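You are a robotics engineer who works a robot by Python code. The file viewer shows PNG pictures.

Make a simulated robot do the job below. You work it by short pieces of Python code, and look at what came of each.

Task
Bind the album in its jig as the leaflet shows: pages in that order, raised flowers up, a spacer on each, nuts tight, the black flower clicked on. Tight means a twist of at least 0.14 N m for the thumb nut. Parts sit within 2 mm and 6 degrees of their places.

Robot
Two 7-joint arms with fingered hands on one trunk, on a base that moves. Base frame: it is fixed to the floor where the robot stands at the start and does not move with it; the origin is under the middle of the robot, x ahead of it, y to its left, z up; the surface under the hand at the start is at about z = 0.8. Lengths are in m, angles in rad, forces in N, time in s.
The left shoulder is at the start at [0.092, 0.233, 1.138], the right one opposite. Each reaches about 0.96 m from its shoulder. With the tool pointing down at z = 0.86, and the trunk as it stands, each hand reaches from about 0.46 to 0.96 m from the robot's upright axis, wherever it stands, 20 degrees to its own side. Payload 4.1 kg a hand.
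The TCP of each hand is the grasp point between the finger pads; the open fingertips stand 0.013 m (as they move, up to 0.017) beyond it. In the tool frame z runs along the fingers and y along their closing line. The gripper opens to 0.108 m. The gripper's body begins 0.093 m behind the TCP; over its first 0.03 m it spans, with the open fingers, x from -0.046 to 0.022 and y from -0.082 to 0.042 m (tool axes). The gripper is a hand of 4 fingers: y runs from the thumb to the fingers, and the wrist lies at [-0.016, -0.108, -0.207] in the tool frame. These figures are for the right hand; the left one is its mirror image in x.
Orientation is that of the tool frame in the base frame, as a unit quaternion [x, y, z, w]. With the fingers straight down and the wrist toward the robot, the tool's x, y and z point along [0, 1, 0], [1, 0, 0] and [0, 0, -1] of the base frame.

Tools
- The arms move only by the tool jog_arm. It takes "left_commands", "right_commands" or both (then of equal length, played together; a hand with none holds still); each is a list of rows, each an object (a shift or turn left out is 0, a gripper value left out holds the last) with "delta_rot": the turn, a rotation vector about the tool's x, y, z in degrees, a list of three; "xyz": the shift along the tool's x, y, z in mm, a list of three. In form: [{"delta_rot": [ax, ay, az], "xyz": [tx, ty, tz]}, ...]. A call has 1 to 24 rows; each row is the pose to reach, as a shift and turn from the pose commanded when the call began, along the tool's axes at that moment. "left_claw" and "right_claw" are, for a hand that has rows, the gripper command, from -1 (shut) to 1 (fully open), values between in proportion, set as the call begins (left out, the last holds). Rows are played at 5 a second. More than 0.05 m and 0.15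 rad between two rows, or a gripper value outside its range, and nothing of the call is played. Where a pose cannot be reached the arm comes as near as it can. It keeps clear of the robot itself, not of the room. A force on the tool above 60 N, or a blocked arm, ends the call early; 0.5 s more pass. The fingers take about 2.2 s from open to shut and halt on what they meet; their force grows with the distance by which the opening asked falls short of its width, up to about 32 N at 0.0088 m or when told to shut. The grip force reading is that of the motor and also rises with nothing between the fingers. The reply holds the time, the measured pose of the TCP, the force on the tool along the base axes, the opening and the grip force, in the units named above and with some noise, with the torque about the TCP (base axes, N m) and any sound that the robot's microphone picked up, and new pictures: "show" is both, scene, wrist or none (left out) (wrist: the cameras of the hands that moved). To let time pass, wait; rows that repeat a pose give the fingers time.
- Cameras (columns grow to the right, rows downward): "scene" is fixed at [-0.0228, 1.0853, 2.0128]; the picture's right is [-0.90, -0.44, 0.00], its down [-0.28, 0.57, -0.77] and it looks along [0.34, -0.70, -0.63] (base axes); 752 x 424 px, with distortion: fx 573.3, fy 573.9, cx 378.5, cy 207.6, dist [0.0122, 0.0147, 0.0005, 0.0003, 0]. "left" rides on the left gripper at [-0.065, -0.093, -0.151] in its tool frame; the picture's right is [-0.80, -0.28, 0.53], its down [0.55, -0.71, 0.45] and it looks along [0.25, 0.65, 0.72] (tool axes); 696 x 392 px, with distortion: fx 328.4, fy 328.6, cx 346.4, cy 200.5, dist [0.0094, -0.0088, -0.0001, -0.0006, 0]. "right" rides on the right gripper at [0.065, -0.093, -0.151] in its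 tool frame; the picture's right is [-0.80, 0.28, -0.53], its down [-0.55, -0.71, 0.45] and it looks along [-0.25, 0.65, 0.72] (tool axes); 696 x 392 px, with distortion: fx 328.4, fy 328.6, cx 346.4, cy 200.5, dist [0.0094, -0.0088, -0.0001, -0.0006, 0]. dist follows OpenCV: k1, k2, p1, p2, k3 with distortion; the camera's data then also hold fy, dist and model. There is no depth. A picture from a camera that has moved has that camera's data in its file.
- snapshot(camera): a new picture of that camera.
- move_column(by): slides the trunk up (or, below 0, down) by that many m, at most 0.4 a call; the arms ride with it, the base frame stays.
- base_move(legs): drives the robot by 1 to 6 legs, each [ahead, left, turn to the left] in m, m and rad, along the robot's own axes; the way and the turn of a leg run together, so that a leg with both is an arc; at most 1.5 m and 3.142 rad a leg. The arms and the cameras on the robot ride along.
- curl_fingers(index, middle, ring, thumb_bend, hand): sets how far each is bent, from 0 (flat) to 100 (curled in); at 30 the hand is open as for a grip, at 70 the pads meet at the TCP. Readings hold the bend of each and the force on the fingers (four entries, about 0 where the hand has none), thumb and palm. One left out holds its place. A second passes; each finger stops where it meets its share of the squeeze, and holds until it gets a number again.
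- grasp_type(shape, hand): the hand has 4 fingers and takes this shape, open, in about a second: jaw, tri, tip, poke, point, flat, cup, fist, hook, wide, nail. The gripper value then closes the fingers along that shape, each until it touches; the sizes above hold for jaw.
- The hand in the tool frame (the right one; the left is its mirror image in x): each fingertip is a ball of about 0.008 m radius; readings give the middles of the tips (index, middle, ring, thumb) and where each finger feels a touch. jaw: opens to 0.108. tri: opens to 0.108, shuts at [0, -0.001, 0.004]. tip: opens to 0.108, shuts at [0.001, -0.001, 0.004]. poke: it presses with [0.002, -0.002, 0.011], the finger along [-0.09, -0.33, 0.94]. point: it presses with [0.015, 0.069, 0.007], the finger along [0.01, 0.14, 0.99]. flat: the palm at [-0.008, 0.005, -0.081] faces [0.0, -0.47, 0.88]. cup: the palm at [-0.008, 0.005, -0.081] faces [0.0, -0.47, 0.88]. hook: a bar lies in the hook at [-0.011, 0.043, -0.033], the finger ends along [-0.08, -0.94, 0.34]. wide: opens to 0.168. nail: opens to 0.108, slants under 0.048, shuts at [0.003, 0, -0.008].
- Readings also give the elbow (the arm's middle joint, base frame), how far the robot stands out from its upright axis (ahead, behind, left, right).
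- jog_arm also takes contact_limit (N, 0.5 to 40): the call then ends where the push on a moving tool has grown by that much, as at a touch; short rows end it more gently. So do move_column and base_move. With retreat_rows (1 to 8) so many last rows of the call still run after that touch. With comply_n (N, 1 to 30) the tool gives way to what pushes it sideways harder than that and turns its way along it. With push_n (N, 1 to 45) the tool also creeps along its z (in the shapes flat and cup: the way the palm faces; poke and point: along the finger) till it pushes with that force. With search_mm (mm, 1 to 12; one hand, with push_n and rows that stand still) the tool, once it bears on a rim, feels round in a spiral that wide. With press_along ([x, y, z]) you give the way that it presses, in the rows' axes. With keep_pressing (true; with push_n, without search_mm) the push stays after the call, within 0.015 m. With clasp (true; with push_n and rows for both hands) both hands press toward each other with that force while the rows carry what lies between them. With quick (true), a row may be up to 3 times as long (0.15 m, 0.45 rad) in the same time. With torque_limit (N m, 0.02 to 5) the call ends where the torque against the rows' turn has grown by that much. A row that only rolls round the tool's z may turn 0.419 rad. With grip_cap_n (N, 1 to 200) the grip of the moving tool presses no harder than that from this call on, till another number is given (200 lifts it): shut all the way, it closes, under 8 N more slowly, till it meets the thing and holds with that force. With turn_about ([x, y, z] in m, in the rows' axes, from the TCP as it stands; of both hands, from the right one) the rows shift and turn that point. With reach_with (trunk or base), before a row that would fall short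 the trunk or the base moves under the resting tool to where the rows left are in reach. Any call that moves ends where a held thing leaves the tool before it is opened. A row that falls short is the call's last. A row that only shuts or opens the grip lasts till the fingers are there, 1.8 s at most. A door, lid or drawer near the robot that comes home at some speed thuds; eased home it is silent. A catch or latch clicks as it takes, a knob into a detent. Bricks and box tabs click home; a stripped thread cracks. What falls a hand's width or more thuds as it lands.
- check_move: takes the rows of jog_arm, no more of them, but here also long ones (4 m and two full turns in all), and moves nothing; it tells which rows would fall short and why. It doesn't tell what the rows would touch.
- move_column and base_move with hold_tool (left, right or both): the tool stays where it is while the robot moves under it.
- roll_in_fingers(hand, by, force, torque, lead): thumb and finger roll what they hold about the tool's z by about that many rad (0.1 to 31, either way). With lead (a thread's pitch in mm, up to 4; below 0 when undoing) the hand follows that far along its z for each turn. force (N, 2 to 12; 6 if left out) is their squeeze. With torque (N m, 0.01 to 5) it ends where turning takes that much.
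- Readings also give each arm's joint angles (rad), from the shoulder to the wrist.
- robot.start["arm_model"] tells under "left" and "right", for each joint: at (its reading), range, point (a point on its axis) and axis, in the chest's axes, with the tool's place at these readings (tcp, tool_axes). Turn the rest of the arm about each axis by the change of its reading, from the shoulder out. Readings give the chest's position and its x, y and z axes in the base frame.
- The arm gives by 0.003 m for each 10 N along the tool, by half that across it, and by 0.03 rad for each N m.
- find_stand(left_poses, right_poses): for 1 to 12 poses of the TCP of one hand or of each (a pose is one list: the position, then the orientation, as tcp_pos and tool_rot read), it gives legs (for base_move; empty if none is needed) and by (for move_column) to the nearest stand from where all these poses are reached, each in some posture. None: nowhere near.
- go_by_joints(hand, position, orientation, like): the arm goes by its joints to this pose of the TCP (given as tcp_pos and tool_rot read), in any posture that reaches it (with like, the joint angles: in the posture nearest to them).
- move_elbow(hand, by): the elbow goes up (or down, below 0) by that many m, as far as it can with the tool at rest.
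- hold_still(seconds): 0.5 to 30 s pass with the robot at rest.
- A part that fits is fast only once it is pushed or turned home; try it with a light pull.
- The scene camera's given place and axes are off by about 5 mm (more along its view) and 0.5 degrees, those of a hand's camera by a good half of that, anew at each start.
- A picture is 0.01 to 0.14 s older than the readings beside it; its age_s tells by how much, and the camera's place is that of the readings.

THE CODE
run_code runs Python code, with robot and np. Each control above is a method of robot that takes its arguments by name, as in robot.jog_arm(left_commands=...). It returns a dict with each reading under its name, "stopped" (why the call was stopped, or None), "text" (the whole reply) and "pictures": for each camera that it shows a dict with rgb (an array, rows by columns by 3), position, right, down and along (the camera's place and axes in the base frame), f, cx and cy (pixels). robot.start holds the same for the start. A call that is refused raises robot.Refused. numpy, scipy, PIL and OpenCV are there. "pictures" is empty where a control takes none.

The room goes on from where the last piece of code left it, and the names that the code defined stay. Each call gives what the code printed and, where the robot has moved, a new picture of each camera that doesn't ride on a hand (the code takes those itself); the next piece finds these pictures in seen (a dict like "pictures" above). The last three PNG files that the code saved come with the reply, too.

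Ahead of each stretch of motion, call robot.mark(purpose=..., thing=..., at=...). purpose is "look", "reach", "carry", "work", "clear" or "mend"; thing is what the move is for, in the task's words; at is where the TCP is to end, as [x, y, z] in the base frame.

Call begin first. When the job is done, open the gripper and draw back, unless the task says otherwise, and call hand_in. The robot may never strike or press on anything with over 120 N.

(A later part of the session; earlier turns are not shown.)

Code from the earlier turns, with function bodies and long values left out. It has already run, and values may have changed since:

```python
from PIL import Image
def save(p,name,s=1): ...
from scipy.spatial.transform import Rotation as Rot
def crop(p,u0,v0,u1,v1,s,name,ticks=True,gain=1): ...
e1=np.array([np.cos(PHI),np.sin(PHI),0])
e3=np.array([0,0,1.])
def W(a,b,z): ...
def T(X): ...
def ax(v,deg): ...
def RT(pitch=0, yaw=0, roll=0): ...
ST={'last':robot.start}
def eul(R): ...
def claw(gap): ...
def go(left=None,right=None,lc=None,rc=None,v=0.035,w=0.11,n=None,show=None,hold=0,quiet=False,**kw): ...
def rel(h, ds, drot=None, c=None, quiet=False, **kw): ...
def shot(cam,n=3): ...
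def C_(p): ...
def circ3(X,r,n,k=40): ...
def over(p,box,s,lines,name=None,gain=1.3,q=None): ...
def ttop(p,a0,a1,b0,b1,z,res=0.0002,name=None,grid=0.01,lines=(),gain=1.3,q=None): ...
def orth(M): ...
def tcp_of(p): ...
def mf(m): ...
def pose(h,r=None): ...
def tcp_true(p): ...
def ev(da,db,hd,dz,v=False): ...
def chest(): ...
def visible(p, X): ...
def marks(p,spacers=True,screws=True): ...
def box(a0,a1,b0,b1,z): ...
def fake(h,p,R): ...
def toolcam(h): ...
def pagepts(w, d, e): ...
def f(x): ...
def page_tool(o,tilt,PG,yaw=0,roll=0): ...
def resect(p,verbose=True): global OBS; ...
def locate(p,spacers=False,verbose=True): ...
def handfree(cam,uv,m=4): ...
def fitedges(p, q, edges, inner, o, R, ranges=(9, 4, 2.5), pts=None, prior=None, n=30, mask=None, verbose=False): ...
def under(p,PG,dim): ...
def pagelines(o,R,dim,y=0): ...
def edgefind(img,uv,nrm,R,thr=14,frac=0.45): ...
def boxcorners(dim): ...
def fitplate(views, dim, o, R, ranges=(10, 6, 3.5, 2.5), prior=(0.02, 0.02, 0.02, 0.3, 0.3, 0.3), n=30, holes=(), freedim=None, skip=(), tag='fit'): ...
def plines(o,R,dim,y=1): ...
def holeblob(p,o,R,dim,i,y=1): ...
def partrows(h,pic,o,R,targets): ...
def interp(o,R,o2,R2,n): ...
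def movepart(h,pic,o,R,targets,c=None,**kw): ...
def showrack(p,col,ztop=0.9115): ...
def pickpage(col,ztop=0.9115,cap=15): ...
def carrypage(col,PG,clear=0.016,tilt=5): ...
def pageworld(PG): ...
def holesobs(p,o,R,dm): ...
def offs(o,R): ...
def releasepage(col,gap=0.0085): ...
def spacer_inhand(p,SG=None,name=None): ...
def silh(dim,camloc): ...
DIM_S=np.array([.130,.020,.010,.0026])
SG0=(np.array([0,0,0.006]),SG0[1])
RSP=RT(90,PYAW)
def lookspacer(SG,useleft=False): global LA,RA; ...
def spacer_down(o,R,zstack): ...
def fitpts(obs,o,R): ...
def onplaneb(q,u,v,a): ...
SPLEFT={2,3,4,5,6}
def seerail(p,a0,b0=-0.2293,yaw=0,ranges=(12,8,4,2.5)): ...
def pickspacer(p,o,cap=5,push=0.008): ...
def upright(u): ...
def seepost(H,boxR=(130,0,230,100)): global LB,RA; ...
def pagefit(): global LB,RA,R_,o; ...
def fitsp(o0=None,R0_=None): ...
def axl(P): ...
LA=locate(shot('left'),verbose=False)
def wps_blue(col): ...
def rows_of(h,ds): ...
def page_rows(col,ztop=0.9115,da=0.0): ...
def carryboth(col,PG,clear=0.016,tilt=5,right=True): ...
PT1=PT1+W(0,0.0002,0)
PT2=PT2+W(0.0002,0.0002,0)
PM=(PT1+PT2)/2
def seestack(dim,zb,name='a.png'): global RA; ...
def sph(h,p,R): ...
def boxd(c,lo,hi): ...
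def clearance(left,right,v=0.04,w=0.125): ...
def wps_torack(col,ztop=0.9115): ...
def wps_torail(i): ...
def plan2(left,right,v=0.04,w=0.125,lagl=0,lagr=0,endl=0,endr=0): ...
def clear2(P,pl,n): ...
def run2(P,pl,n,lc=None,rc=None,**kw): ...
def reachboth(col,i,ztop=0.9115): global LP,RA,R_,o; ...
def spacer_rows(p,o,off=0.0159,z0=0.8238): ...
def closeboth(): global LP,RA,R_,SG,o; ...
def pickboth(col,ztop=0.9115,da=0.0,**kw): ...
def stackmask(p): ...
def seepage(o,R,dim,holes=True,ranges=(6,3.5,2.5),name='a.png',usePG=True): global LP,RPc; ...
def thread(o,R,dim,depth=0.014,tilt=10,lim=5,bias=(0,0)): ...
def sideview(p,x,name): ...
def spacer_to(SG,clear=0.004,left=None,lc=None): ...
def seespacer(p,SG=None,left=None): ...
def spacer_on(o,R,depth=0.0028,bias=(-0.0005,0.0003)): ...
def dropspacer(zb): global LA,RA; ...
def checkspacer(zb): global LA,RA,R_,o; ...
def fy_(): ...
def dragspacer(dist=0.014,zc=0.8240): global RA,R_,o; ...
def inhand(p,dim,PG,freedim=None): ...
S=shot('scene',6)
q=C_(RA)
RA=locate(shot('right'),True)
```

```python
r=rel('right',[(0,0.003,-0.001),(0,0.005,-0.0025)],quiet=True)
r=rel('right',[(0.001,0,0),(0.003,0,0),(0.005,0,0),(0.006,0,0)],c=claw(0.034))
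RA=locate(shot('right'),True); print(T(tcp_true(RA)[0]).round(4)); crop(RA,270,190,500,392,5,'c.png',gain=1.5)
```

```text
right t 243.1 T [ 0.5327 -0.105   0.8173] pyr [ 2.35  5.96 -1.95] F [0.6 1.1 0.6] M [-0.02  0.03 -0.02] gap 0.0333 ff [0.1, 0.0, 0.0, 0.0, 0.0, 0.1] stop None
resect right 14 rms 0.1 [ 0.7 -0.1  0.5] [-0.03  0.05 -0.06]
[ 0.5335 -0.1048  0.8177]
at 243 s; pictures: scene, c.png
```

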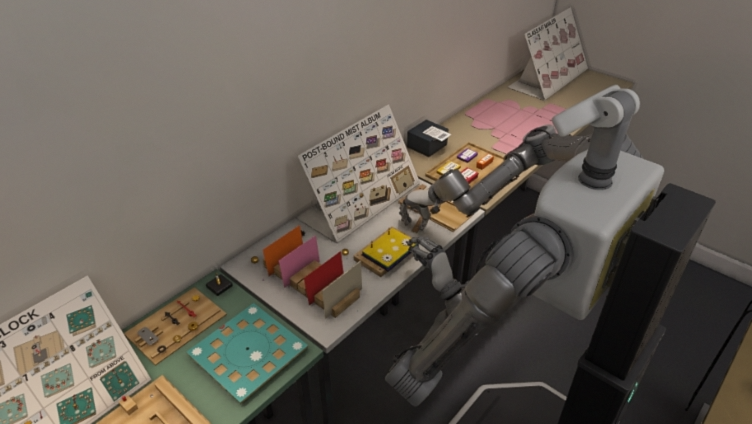

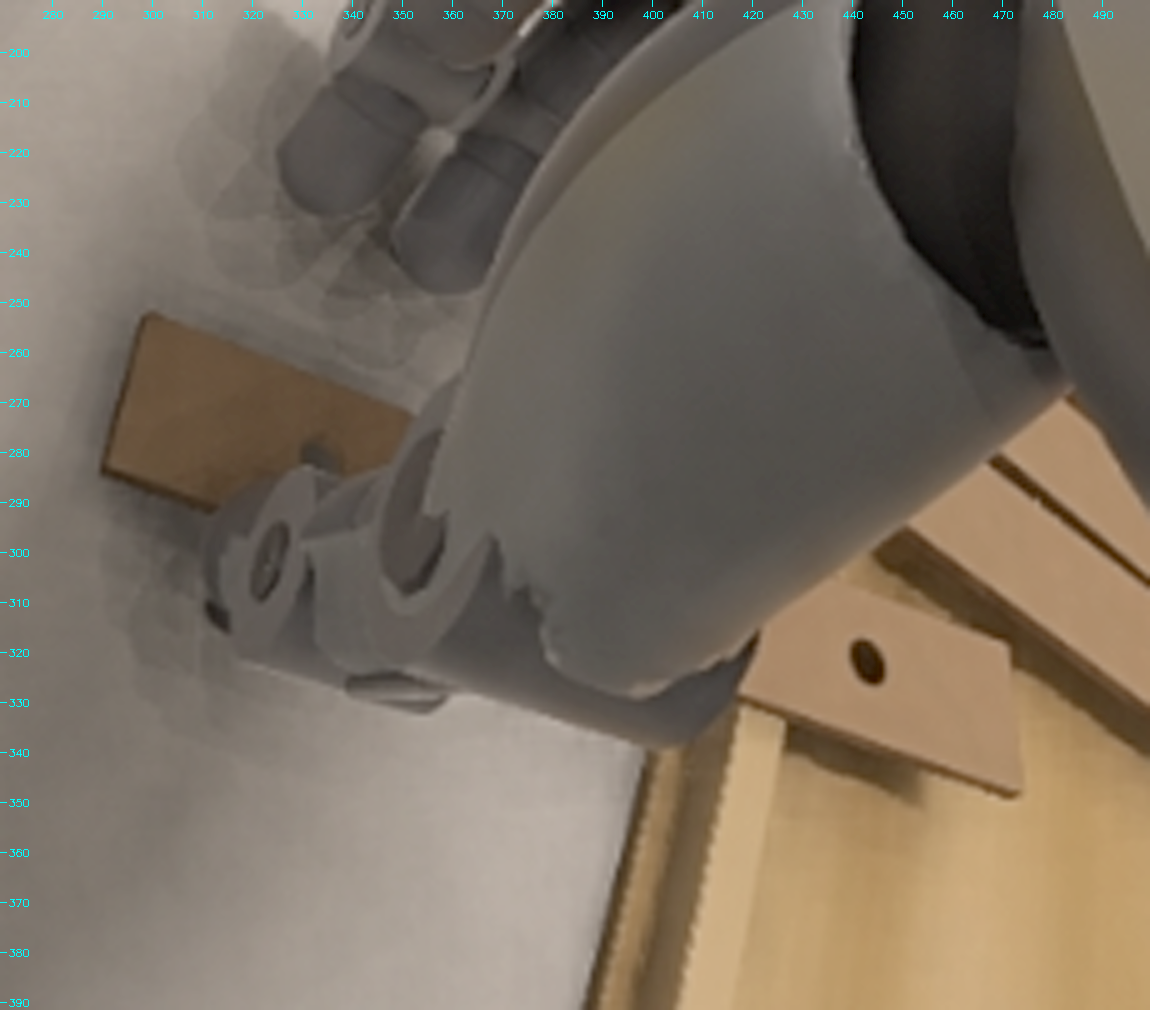

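```python
q=C_(RA)
oo,RR=fitpts([(q,(0.065,0.0026,-0.01),290.3,282.8),(q,(0.065,0.0026,0.01),299.3,252.3),(q,(-0.065,0.0026,-0.01),473.7,347.5),(q,(-0.065,0.0026,0.01),471,319),(q,(-0.04,0.0026,0),443,321.8)],W(0.535,-0.15,0.811),RT(90,10,-7))
print(T(oo).round(4),eul(RR))
o,R_,dm,st=fitplate([(RA,C_(RA),None)],DIM_S,oo,RR,ranges=(3,2.5),prior=(.003,.003,.003,.05,.05,.1),n=60)
print(T(o).round(4),eul(R_),st); print([T(o+R_@np.array(x)).round(4) for x in((0.065,0,-0.01),(0.065,0,0.01),(-0.065,0,-0.01),(-0.065,0,0.01))])
over(RA,(270,190,500,392),5,plines(o,R_,DIM_S),'c.png'); FALL=(o.copy(),R_.copy()); RB=RA
```

```text
res [ 0.2 -0.  -0.1  0.   0.3  0.7  0.  -0.7 -0.5 -0.1]
[ 0.5364 -0.1509  0.807 ] [89.19 13.5  -8.64]
[ 0.5344 -0.1496  0.8103] [87.91 14.14 -6.96] [(133, 111, 0.16)]
[array([ 0.5089, -0.0894,  0.8028]), array([ 0.5283, -0.0846,  0.802 ]), array([ 0.5404, -0.2146,  0.8185]), array([ 0.5598, -0.2098,  0.8178])]
at 243 s; pictures: c.png
```

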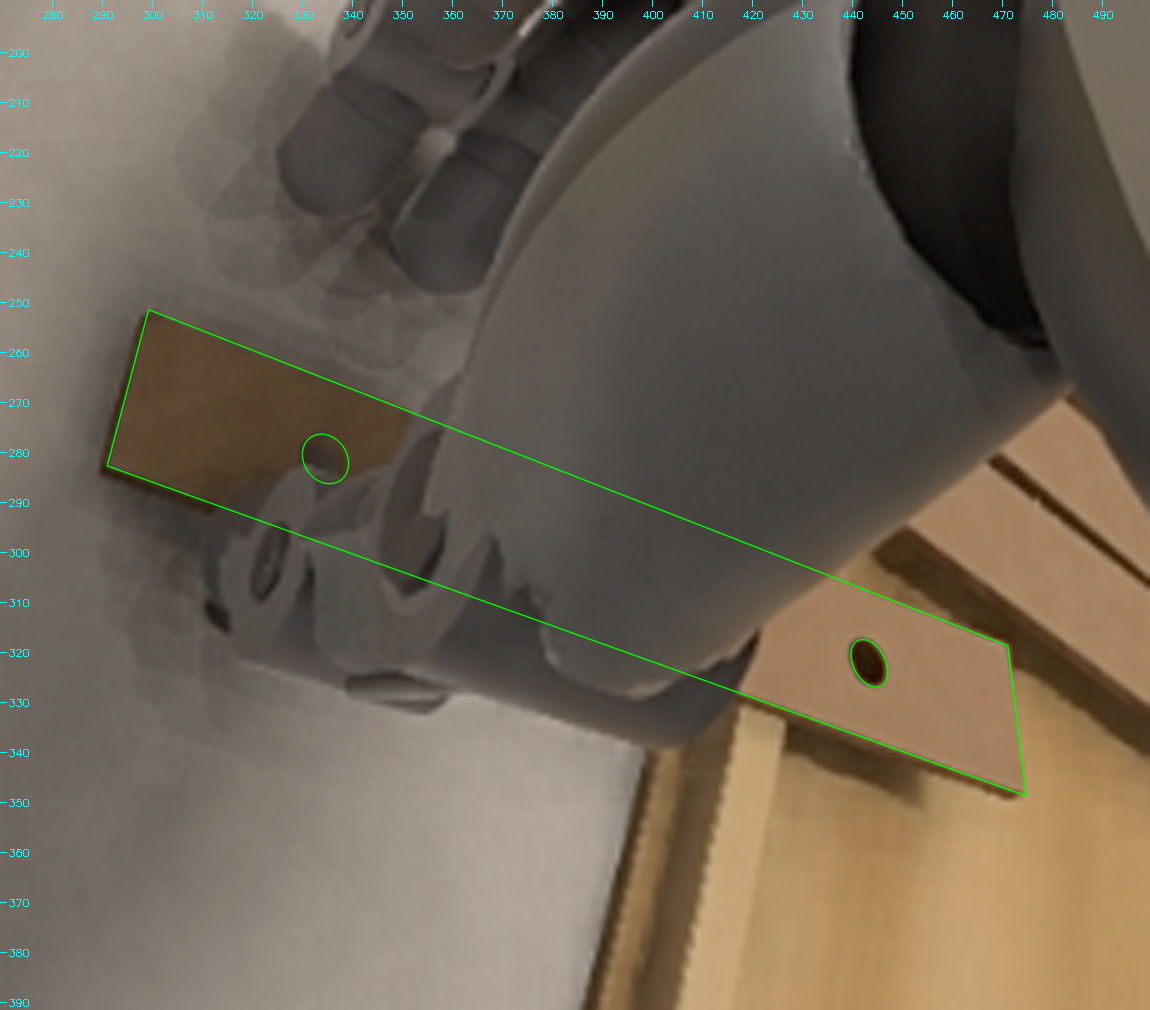

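```python
Rg=RT(-0.8,14.1,-3.4); gp=o+R_@np.array([-0.003,0.0013,0]); pg=gp-Rg@np.array([0,-0.0005,0.0043])
off=tcp_true(RA)[0]-tcp_of(RA)[0]; p0=tcp_true(RA)[0]
robot.mark(purpose='mend',thing='fallen spacer',at=list(pg))
r=go(right=[(p0+W(0,-0.004,0.011)-off,RT(1.5,8,-2.4)),(pg+e3*0.013-off,Rg)],rc=claw(0.029),v=0.018)
RA=locate(shot('right'),True); tp,tR=tcp_true(RA)
o,R_,dm,st=fitplate([(RA,C_(RA),None),(RB,C_(RB),None)],DIM_S,o,R_,ranges=(4,2.5,2.5),prior=(.001,.0004,.001,.01,.03,.01),n=60)
print(T(o).round(4),eul(R_),st,T(tp).round(4),eul(tR))
oo,RR,dm,st=fitplate([(RA,C_(RA),None)],DIM_S,o,R_,ranges=(2.5,2.5),prior=(.003,.003,.003,.01,.05,.01),n=60); print(T(oo).round(4),eul(RR),st)
over(RA,(200,160,430,362),5,plines(o,R_,DIM_S),'c.png')
```

```text
right t 244.7 T [ 0.5332 -0.1501  0.8279] pyr [-0.71 14.37 -3.71] F [-0.   0.4 -0.2] M [-0.03  0.    0.01] gap 0.0287 ff [0.0, 0.1, 0.0, 0.0, 0.0, 0.0] stop None
resect right 13 rms 0.08 [ 2.2 -1.2  0.7] [-0.03  0.02 -0.08]
[ 0.5347 -0.1498  0.8098] [88.24 14.01 -7.26] [(107, 107, 0.07), (132, 109, 0.19)] [ 0.5354 -0.1511  0.8285] [-0.68 14.34 -3.64]
[ 0.5343 -0.1499  0.8106] [88.3  13.75 -7.76] [(109, 109, 0.06)]
at 245 s; pictures: scene, c.png
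```

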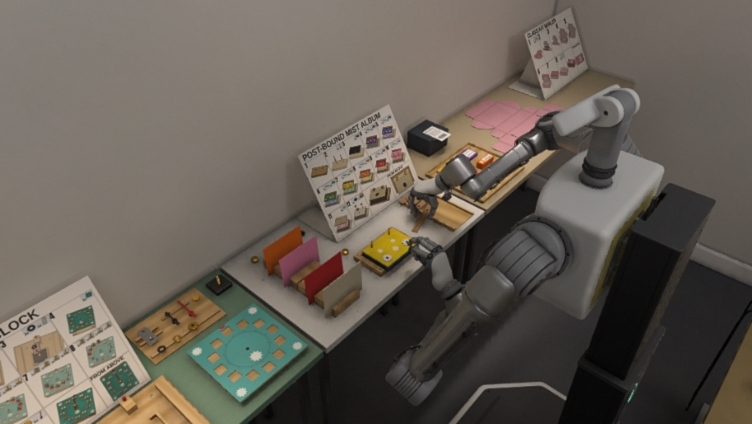

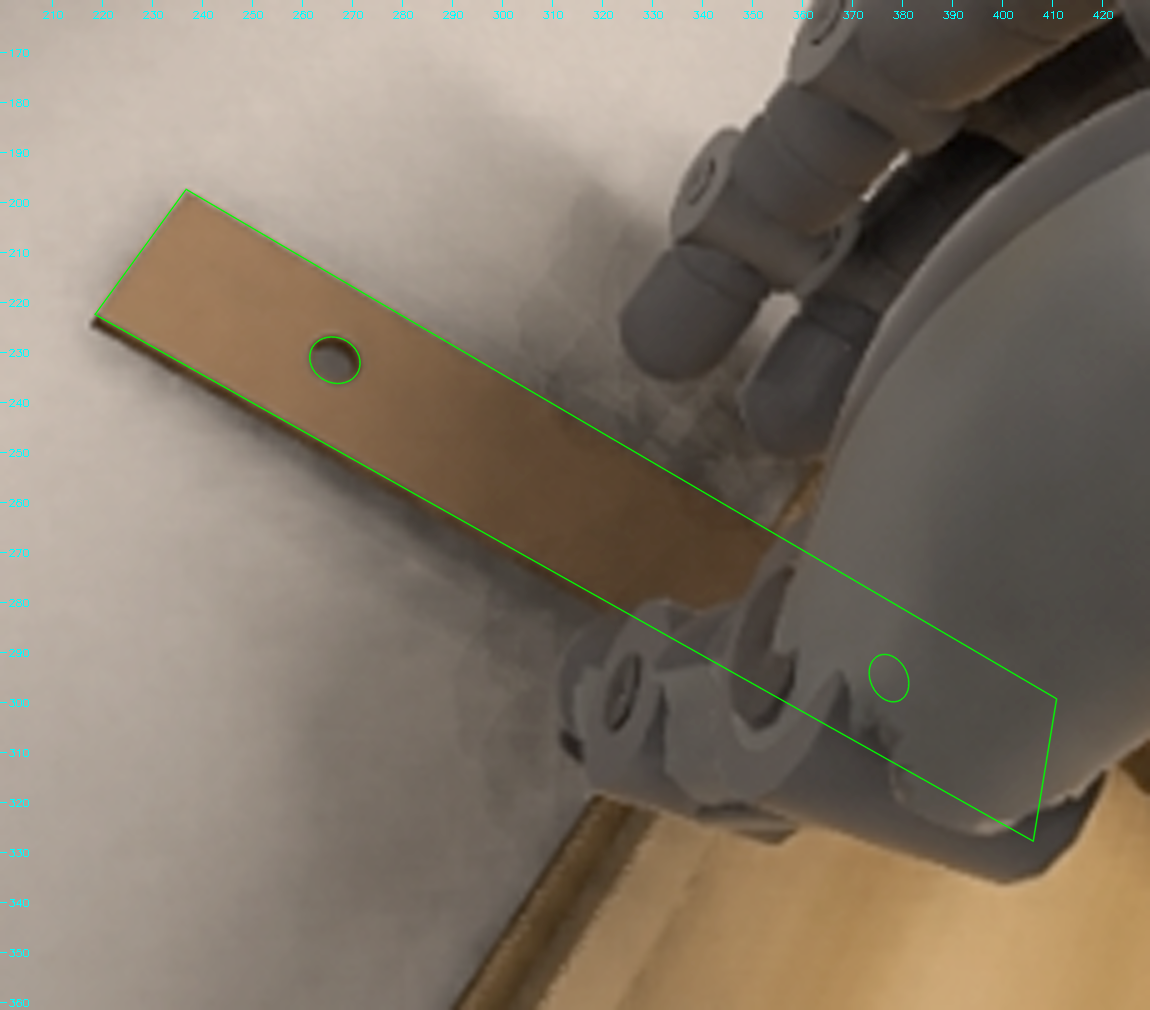

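```python
o=W(0.5345,-0.1498,0.8102)
gp=o+R_@np.array([-0.003,0.0013,0]); pg=gp-tR@np.array([0,-0.0005,0.0044]); d=T(pg-tp); print(T(pg).round(4),d.round(4))
r=rel('right',[d*[0.8,0.8,0.45],d*[1,1,0.85],d])
RA=locate(shot('right'),True); tp,tR=tcp_true(RA); print(T(tp).round(4))
oo,RR,dm,st=fitplate([(RA,C_(RA),None)],DIM_S,o,R_,ranges=(3,2.5),prior=(.003,.003,.003,.005,.05,.003),n=60); print(T(oo).round(4),eul(RR),st)
for f in r['right_fingertips']:
    x=R_.T@(tp+tR@np.array(f)-o); print((x*1000).round(1))
```

```text
[ 0.5357 -0.1521  0.8163] [ 0.0003 -0.001  -0.0123]
right t 245.4 T [ 0.5345 -0.1512  0.8169] pyr [-0.56 14.33 -3.7 ] F [0.5 0.1 0.5] M [ 0.   -0.01  0.01] gap 0.0287 ff [0.0, 0.0, 0.1, 0.1, 0.1, 0.1] stop None
resect right 12 rms 0.11 [ 1.7 -0.5  0.4] [ 0.    0.04 -0.07]
[ 0.5361 -0.1516  0.8172]
[ 0.5344 -0.1498  0.8101] [88.23 13.9  -7.33] [(102, 102, 0.05)]
[ 6.3  3.5 23. ]
[-12.4   2.6  23.8]
[-34.2  64.1  -8.3]
[ -4.6   3.5 -22.9]
at 245 s; pictures: scene
```

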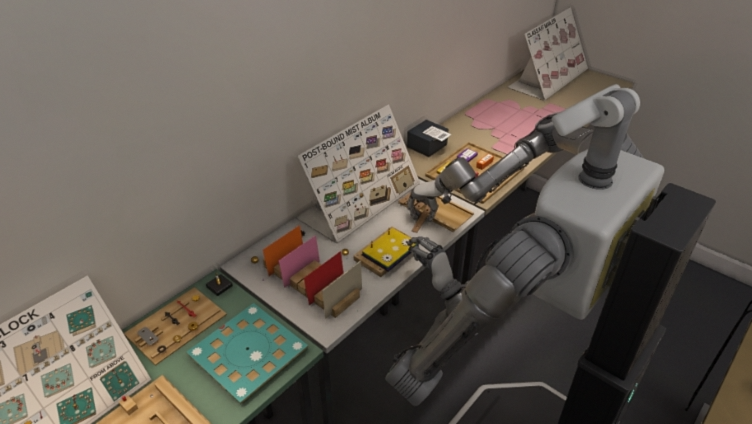

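```python
def tipheights(o,R):
    global RA
    RA=locate(shot('right'),True,verbose=False); tp,tR=tcp_true(RA); ft=ST['last']['right_fingertips']
    h=[(R.T@(tp+tR@np.array(ft[i])-o))*1000 for i in(0,1,3)]; print('tcp',T(tp).round(4),'tips',np.round(h,1).tolist()); return np.mean([x[1] for x in h])
r=rel('right',[(0,0,-0.0014)]); hh=tipheights(o,R_)
if 1.0<hh<2.6:
    r=rel('right',[(0,0,0)]*5,c=-1,grip_cap_n=4); tipheights(o,R_)
```

```text
right t 246.2 T [ 0.5344 -0.1534  0.8155] pyr [-0.65 14.34 -3.68] F [-0.1  0.3  0.2] M [-0.02 -0.03  0.01] gap 0.0287 ff [0.1, 0.0, 0.1, 0.0, 0.0, 0.1] stop None
tcp [ 0.5356 -0.153   0.8164] tips [[5.1, 2.5, 22.1], [-13.6, 1.6, 22.9], [-5.8, 2.6, -23.7]]
right t 248.0 T [ 0.5344 -0.1534  0.8155] pyr [-0.65 14.34 -3.67] F [-0.   0.   0.2] M [-0.01  0.02 -0.01] gap 0.015 ff [2.5, 2.5, 0.0, 0.0, 4.9, 0.0] stop None
  extra {'right_touch': [[0.01, 0.0098, 0.0053], [-0.0083, 0.0089, 0.004], None, [0.0001, -0.0111, 0.0022]]}
tcp [ 0.5356 -0.153   0.8164] tips [[6.3, 1.6, 15.3], [-12.7, 2.3, 14.6], [-4.5, 2.7, -18.3]]
at 248 s; pictures: scene
```

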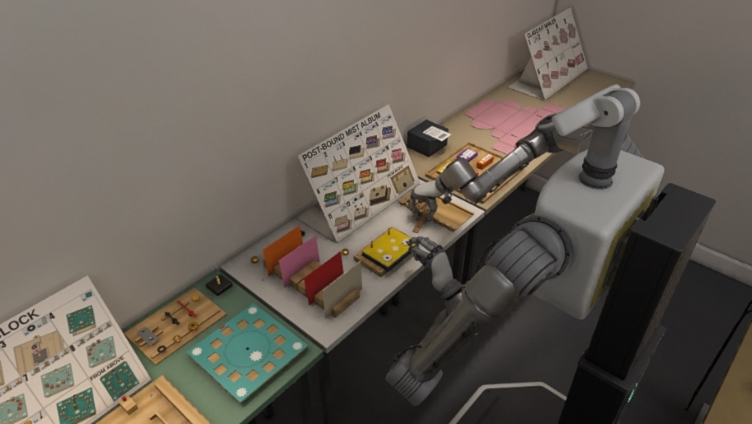

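```python
tp,tR=tcp_true(RA); SG=(tR.T@(o-tp),tR.T@R_)
o,R_,SG=seespacer(RA,SG)
robot.mark(purpose='carry',thing='spacer',at=list(PM+e3*0.003))
r=rel('right',[(0,0,0.004),(0,0.001,0.012),(0,0.002,0.02)],drot=[(0,0,0),(2,0.5,-1),(4,1,-2)])
RA=locate(shot('right'),True,verbose=False); o,R_,SG=seespacer(RA,SG); over(RA,(200,160,430,362),4,plines(o,R_,DIM_S),'c.png')
```

```text
spacer in hand [ 4.1 -2.4  5.1] [ 1.69  0.   -4.25] [(105, 104, 0.05)] 1 | world [87.67 14.41 -7.86] R [  -5.9 -193.8  -46.1] L [ -25.8 -196.6  -57. ]
right t 249.0 T [ 0.5348 -0.1514  0.8345] pyr [-0.72 12.48  0.61] F [ 0.2  0.1 -0.2] M [ 0.02 -0.    0.03] gap 0.0151 ff [2.4, 2.4, 0.1, 0.0, 4.8, 0.0] stop None
  extra {'right_touch': [[0.0096, 0.0091, 0.0059], [-0.0088, 0.0091, 0.0044], None, [-0.0006, -0.0109, 0.0023]]}
spacer in hand [ 4.  -2.5  5.2] [ 1.8   0.29 -5.74] [(109, 108, 0.07)] 1 | world [87.47 12.88 -5.07] R [  -6.9 -192.7  -28.4] L [ -24.9 -194.5  -35.5]
at 249 s; pictures: scene, c.png
```

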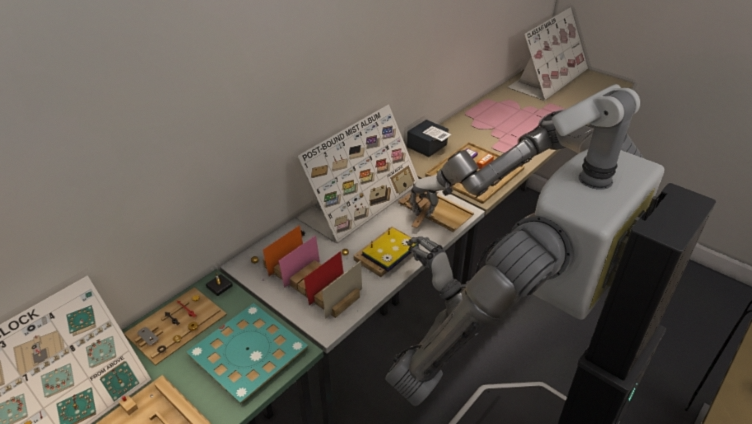

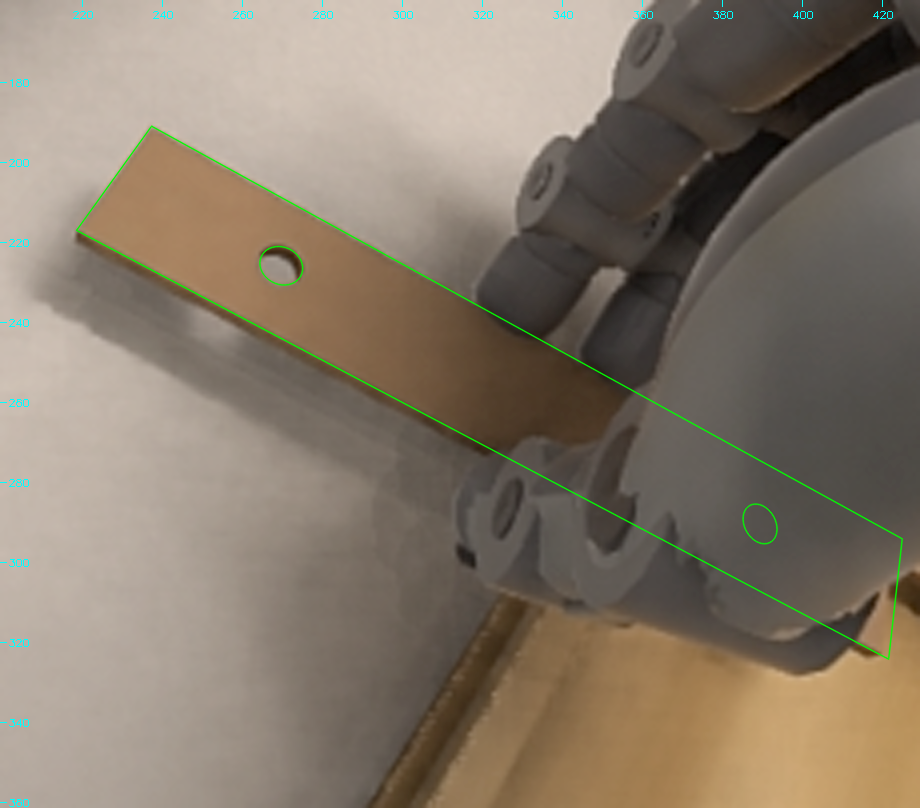

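```python
def spacer_to(SG,clear=0.004,via=None):
    R=RSP@SG[1].T; pt=PM+e3*clear-R@SG[0]-W(0.0015,-0.0007,0.001)
    robot.mark(purpose='carry',thing='spacer',at=list(pt-e3*0.007))
    p,R0_=pose('right'); t=T(p)
    w=[(W(t[0],t[1]+0.004,max(t[2]+0.01,0.85)),R0_)] if t[2]<0.83 else []
    w+=[(W(0.5*(t[0]+0.547),min(-0.115,t[1]+0.07),0.887),orth(0.5*(R+R0_))),(pt+W(0,-0.035,0.014),R),(pt,R)]
    return go(right=w,v=0.04)
ZTOP=0.841
r=spacer_to(SG,0.007)
o,R_,SG=lookspacer(SG,True)
```

```text
right t 251.6 T [0.5484 0.0429 0.8718] pyr [ 1.64 -0.69  5.56] F [-0.2 -0.8  0.9] M [ 0.01 -0.04 -0.01] gap 0.0151 ff [2.4, 2.5, 0.1, 0.0, 4.9, 0.0] stop None
  extra {'right_touch': [[0.0102, 0.0087, 0.0049], [-0.009, 0.0095, 0.0032], None, [0.0002, -0.0103, 0.0032]]}
resect right 18 rms 0.09 [ 0.8 -0.8  0.4] [-0.01  0.02 -0.  ]
spacer in hand [ 4.1 -2.1  5.9] [ 1.55 -0.08 -6.26] [(111, 108, 0.09), (168, 122, 0.26)] 0 | world [90.07 -0.85 -0.69] R [-1.3  1.4  4.6] L [-0.3  1.9  3.6]
at 252 s; pictures: scene, a.png
```

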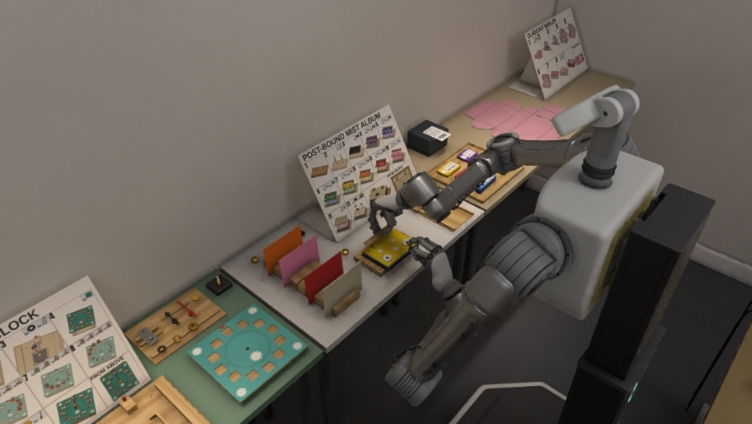

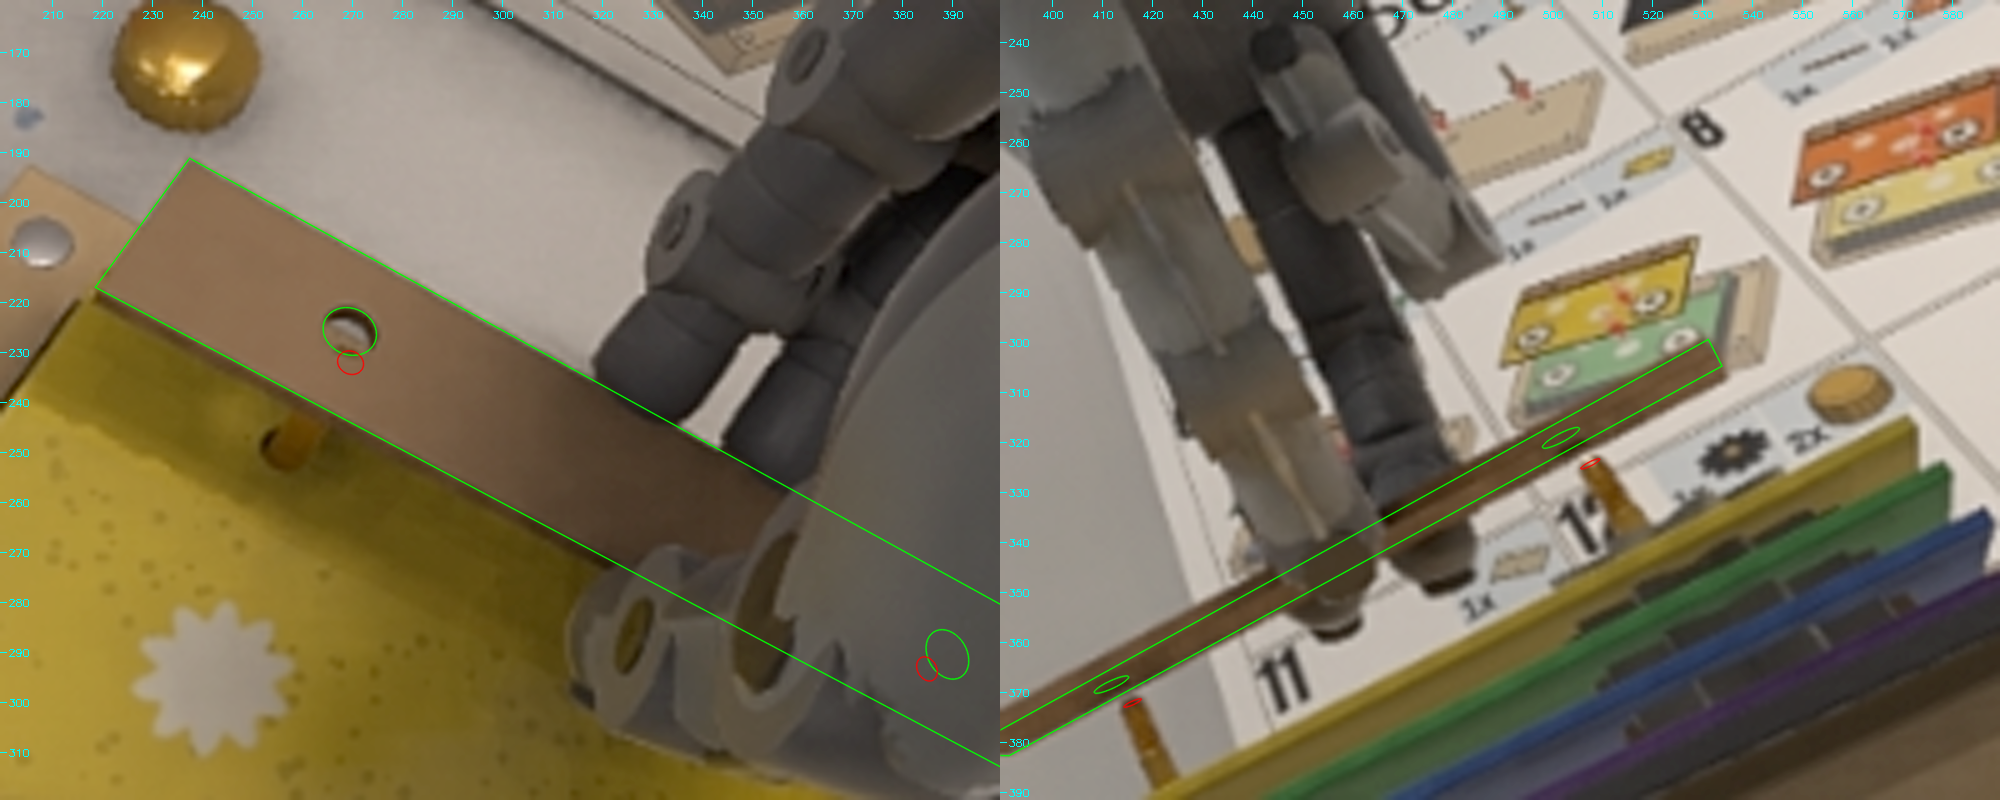

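```python
def refit(o,R):
    best=None; v=[(RA,C_(RA),None),(LA,C_(LA),stackmask(LA))]; cam=np.array(C_(RA)['position'])
    for dr in (-1.5,0,1.5):
        for dz in (-0.0012,0,0.0012):
            hl=o+R@np.array([.04,0,0]); u=(hl-cam)/(hl-cam)[2]; R1=ax(e1,dr)@R; o1=hl+u*dz-R1@np.array([.04,0,0])
            oo,RR,dm,st=fitplate(v,DIM_S,o1,R1,ranges=(2.5,2.0),prior=(.005,.002,.005,.02,.1,.04),n=60)
            sc=sum(s[1] for s in st)-100*sum(s[2] for s in st)
            if best is None or sc>best[0]: best=(sc,oo,RR,st)
    return best[1:]
def lookspacer(SG,useleft=True):
    global RA,LA
    RA=locate(shot('right'),verbose=False); LA=locate(shot('left'),verbose=False)
    o,R,SG=seespacer(RA,SG,None); o,R,st=refit(o,R); tp,tR=tcp_true(RA); SG=(tR.T@(o-tp),tR.T@R)
    print('refit',(SG[0]*1000).round(1),np.degrees(Rot.from_matrix(SG0[1].T@SG[1]).as_rotvec()).round(2),st,'| world',eul(R),offs(o,R))
    posts=[(circ3(PT1,.0015,e3),(255,0,0)),(circ3(PT2,.0015,e3),(255,0,0))]
    Image.fromarray(np.hstack([over(RA,(200,160,400,320),5,plines(o,R,DIM_S)+posts),over(LA,(370,232,570,392),5,plines(o,R,DIM_S,0)+posts)])).save('a.png'); return o,R,SG
o,R_,SG=lookspacer(SG)
```

```text
spacer in hand [ 4.1 -2.1  5.9] [ 1.56  0.12 -6.13] [(111, 107, 0.07)] 0 | world [90.08 -0.66 -0.56] R [-1.1  1.4  4.5] L [-0.4  1.9  3.7]
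refit [ 4.  -1.6  6.7] [ 1.54  0.55 -5.45] [(111, 105, 0.07), (222, 207, 0.09)] | world [90.11 -0.22  0.12] R [-0.3  1.4  3.2] L [-0.2  1.9  3.3]
at 252 s; pictures: a.png
```

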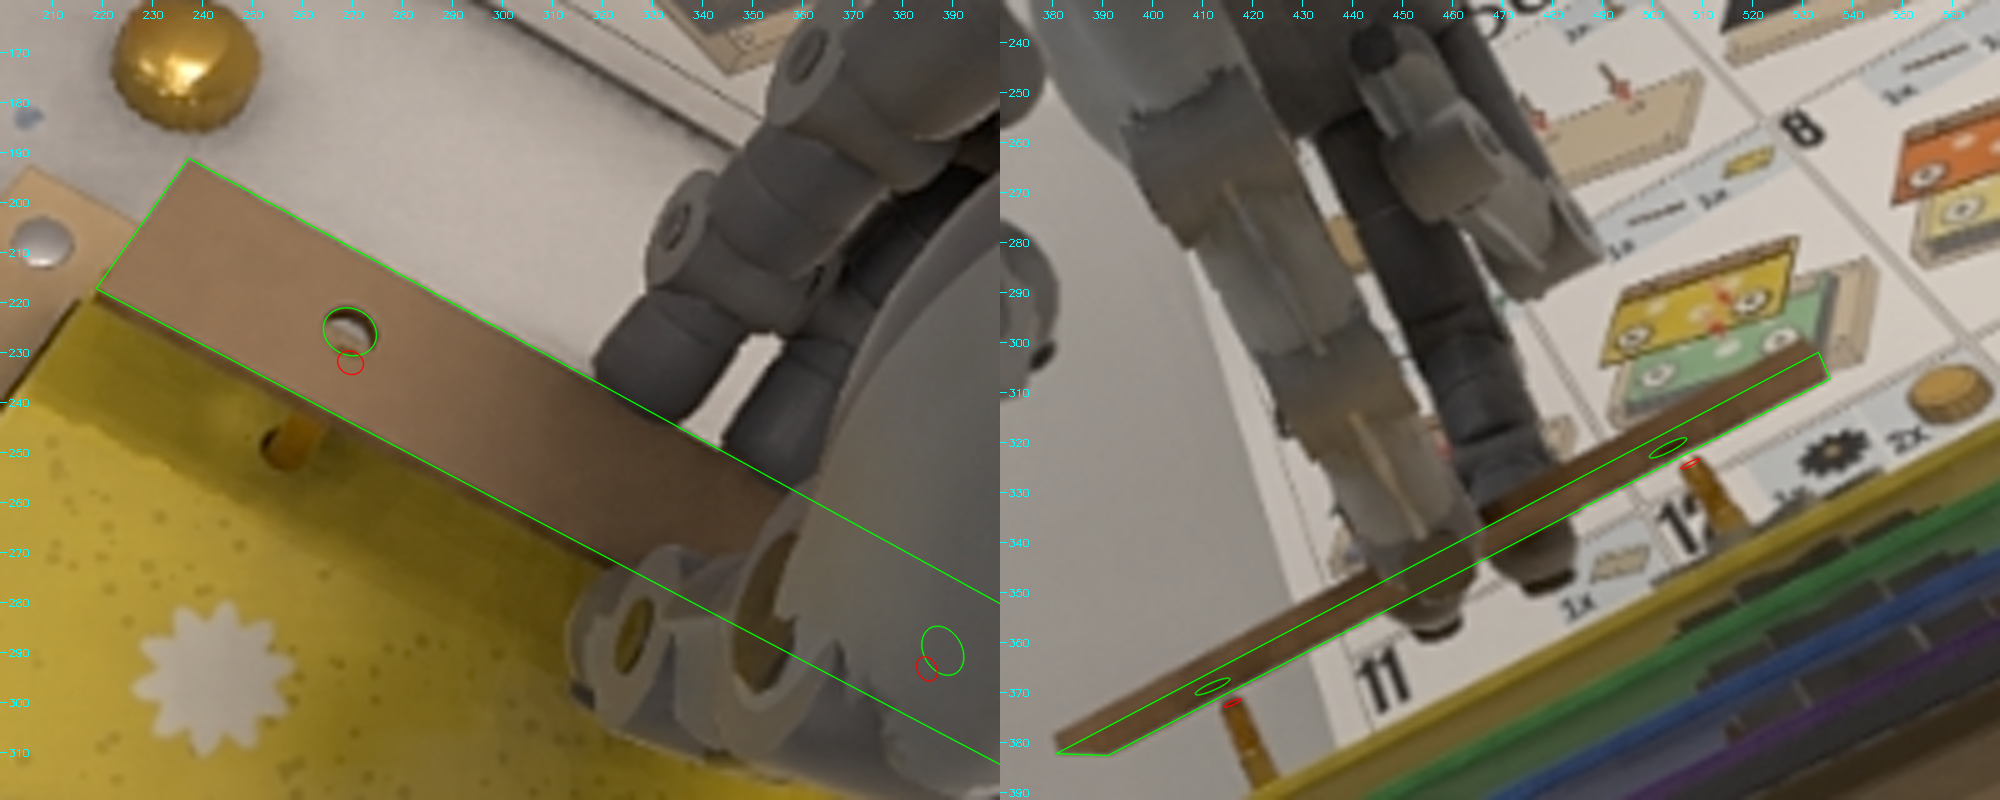

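```python
r=spacer_on(o,R_,depth=0.0035,bias=(-0.0001,0.0002))
o,R_,SG=lookspacer(SG)
```

```text
right t 252.9 T [0.5483 0.0416 0.8661] pyr [ 1.74 -0.68  5.53] F [ 0.8 -0.3 -0.1] M [-0.01 -0.    0.01] gap 0.0148 ff [2.8, 2.3, 0.1, 0.0, 5.2, 0.1] stop None
  extra {'right_touch': [[0.0091, 0.009, 0.0038], [-0.0093, 0.0092, 0.0048], None, [0.0006, -0.0111, 0.0033]]}
spacer in hand [ 4.  -1.5  6.7] [ 0.76  0.95 -4.  ] [(106, 106, 0.07)] 1 | world [91.01  0.19  1.53] R [ 1.3 -0.3 -3.4] L [ 0.8  0.2 -1.3]
refit [ 4.  -2.4  5.4] [ 1.22  0.2  -5.04] [(107, 102, 0.08), (173, 154, 0.16)] | world [90.5  -0.57  0.51] R [-0.1 -0.3 -1.4] L [ 0.5  0.1 -0.7]
at 253 s; pictures: scene, a.png
```

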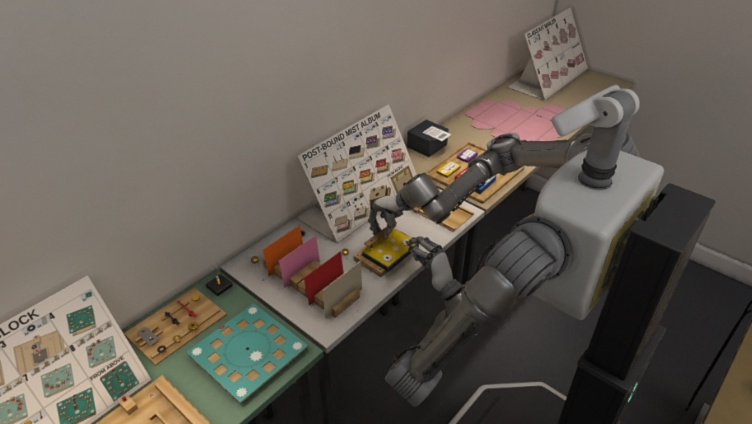

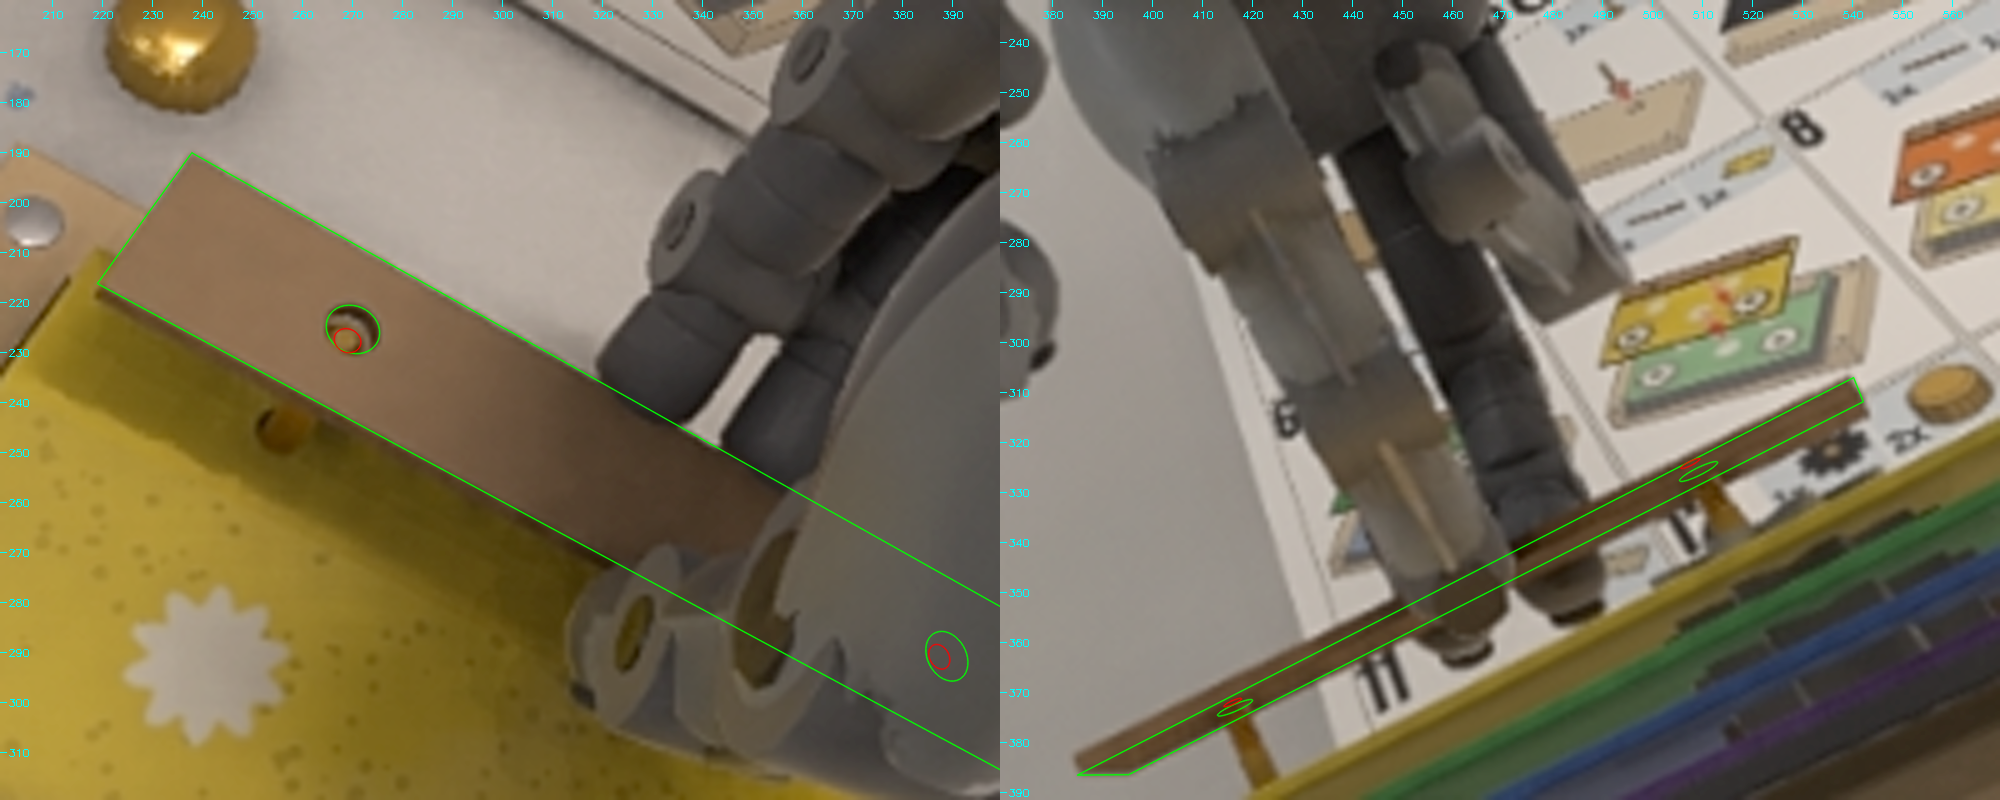

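```python
r=rel('right',[(-0.0010,0,-0.0003),(-0.0010,0,-0.0018)],contact_limit=2)
def refit(o,R):
    best=None; v=[(RA,C_(RA),None),(LA,C_(LA),stackmask(LA))]; cam=np.array(C_(RA)['position'])
    for dr in (-1.5,0,1.5):
        for dz in (-0.0012,0,0.0012):
            hl=o+R@np.array([.04,0,0]); u=(hl-cam)/(hl-cam)[2]; R1=ax(e1,dr)@R; o1=hl+u*dz-R1@np.array([.04,0,0])
            oo,RR,dm,st=fitplate(v,DIM_S,o1,R1,ranges=(2.5,2.0),prior=(.005,.002,.005,.02,.1,.04),n=60)
            z=(tcp_true(RA)[1].T@(oo-tcp_true(RA)[0]))[2]
            sc=sum(s[1] for s in st)-100*sum(s[2] for s in st)
            if best is None or sc>best[0]: best=(sc,oo,RR,st)
    return best[1:]
o,R_,SG=lookspacer((np.array([0.004,-0.0015,0.0067]),SG0[1]@Rot.from_rotvec(np.radians([0.8,0.9,-4.3])).as_matrix()))
```

```text
right t 253.8 T [0.5486 0.0402 0.864 ] pyr [ 1.71 -0.65  5.48] F [0.3 0.3 0.8] M [ 0.01 -0.03 -0.02] gap 0.0139 ff [3.0, 2.3, 0.1, 0.0, 5.4, 0.0] stop None
  extra {'right_touch': [[0.0093, 0.0089, 0.0044], [-0.0086, 0.0095, 0.0042], None, [-0.0001, -0.0116, 0.0036]]}
spacer in hand [ 3.9 -1.5  6.9] [ 0.46  1.26 -3.78] [(104, 102, 0.09)] 1 | world [91.32  0.5   1.74] R [ 0.8 -1.  -4.6] L [-0.1 -0.6 -2.2]
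refit [ 4.  -1.8  6.4] [ 0.85  0.99 -4.24] [(104, 102, 0.08), (106, 104, 0.05)] | world [90.91  0.23  1.29] R [ 0.3 -1.1 -3.9] L [-0.2 -0.6 -2.1]
at 254 s; pictures: scene, a.png
```

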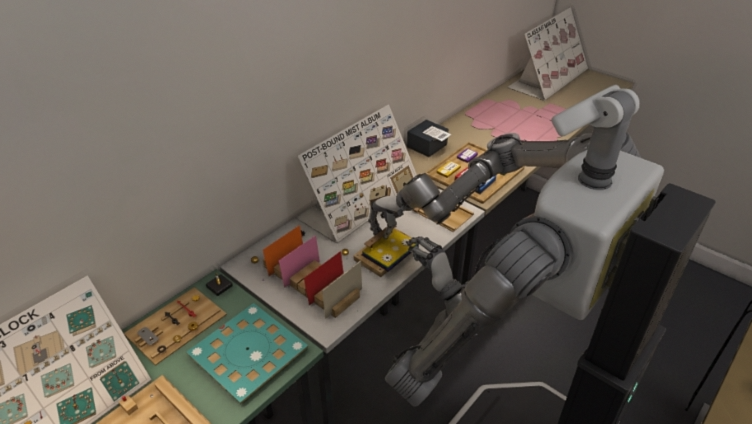

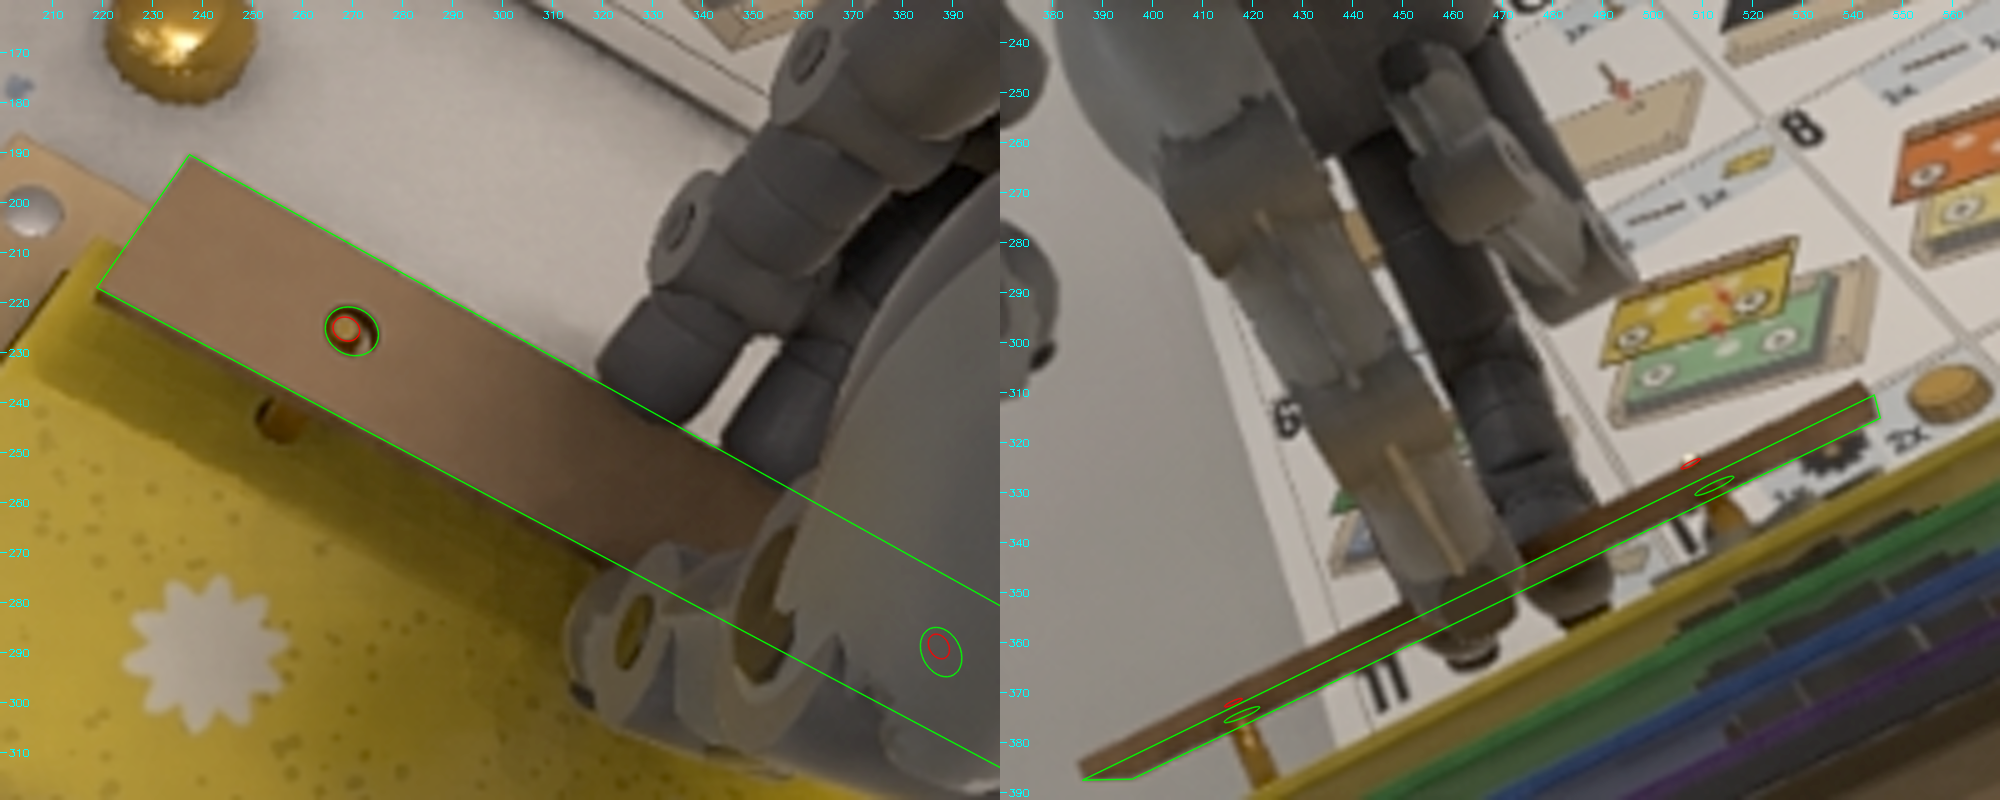

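```python
dropspacer(0.8373)
```

```text
right t 255.3 T [0.5486 0.0402 0.8641] pyr [ 1.71 -0.65  5.48] F [-0.   0.2 -0. ] M [-0.01 -0.   -0.03] gap 0.0236 ff [0.1, 0.0, 0.0, 0.0, 0.0, 0.0] stop None
at 255 s; pictures: scene, a.png
```

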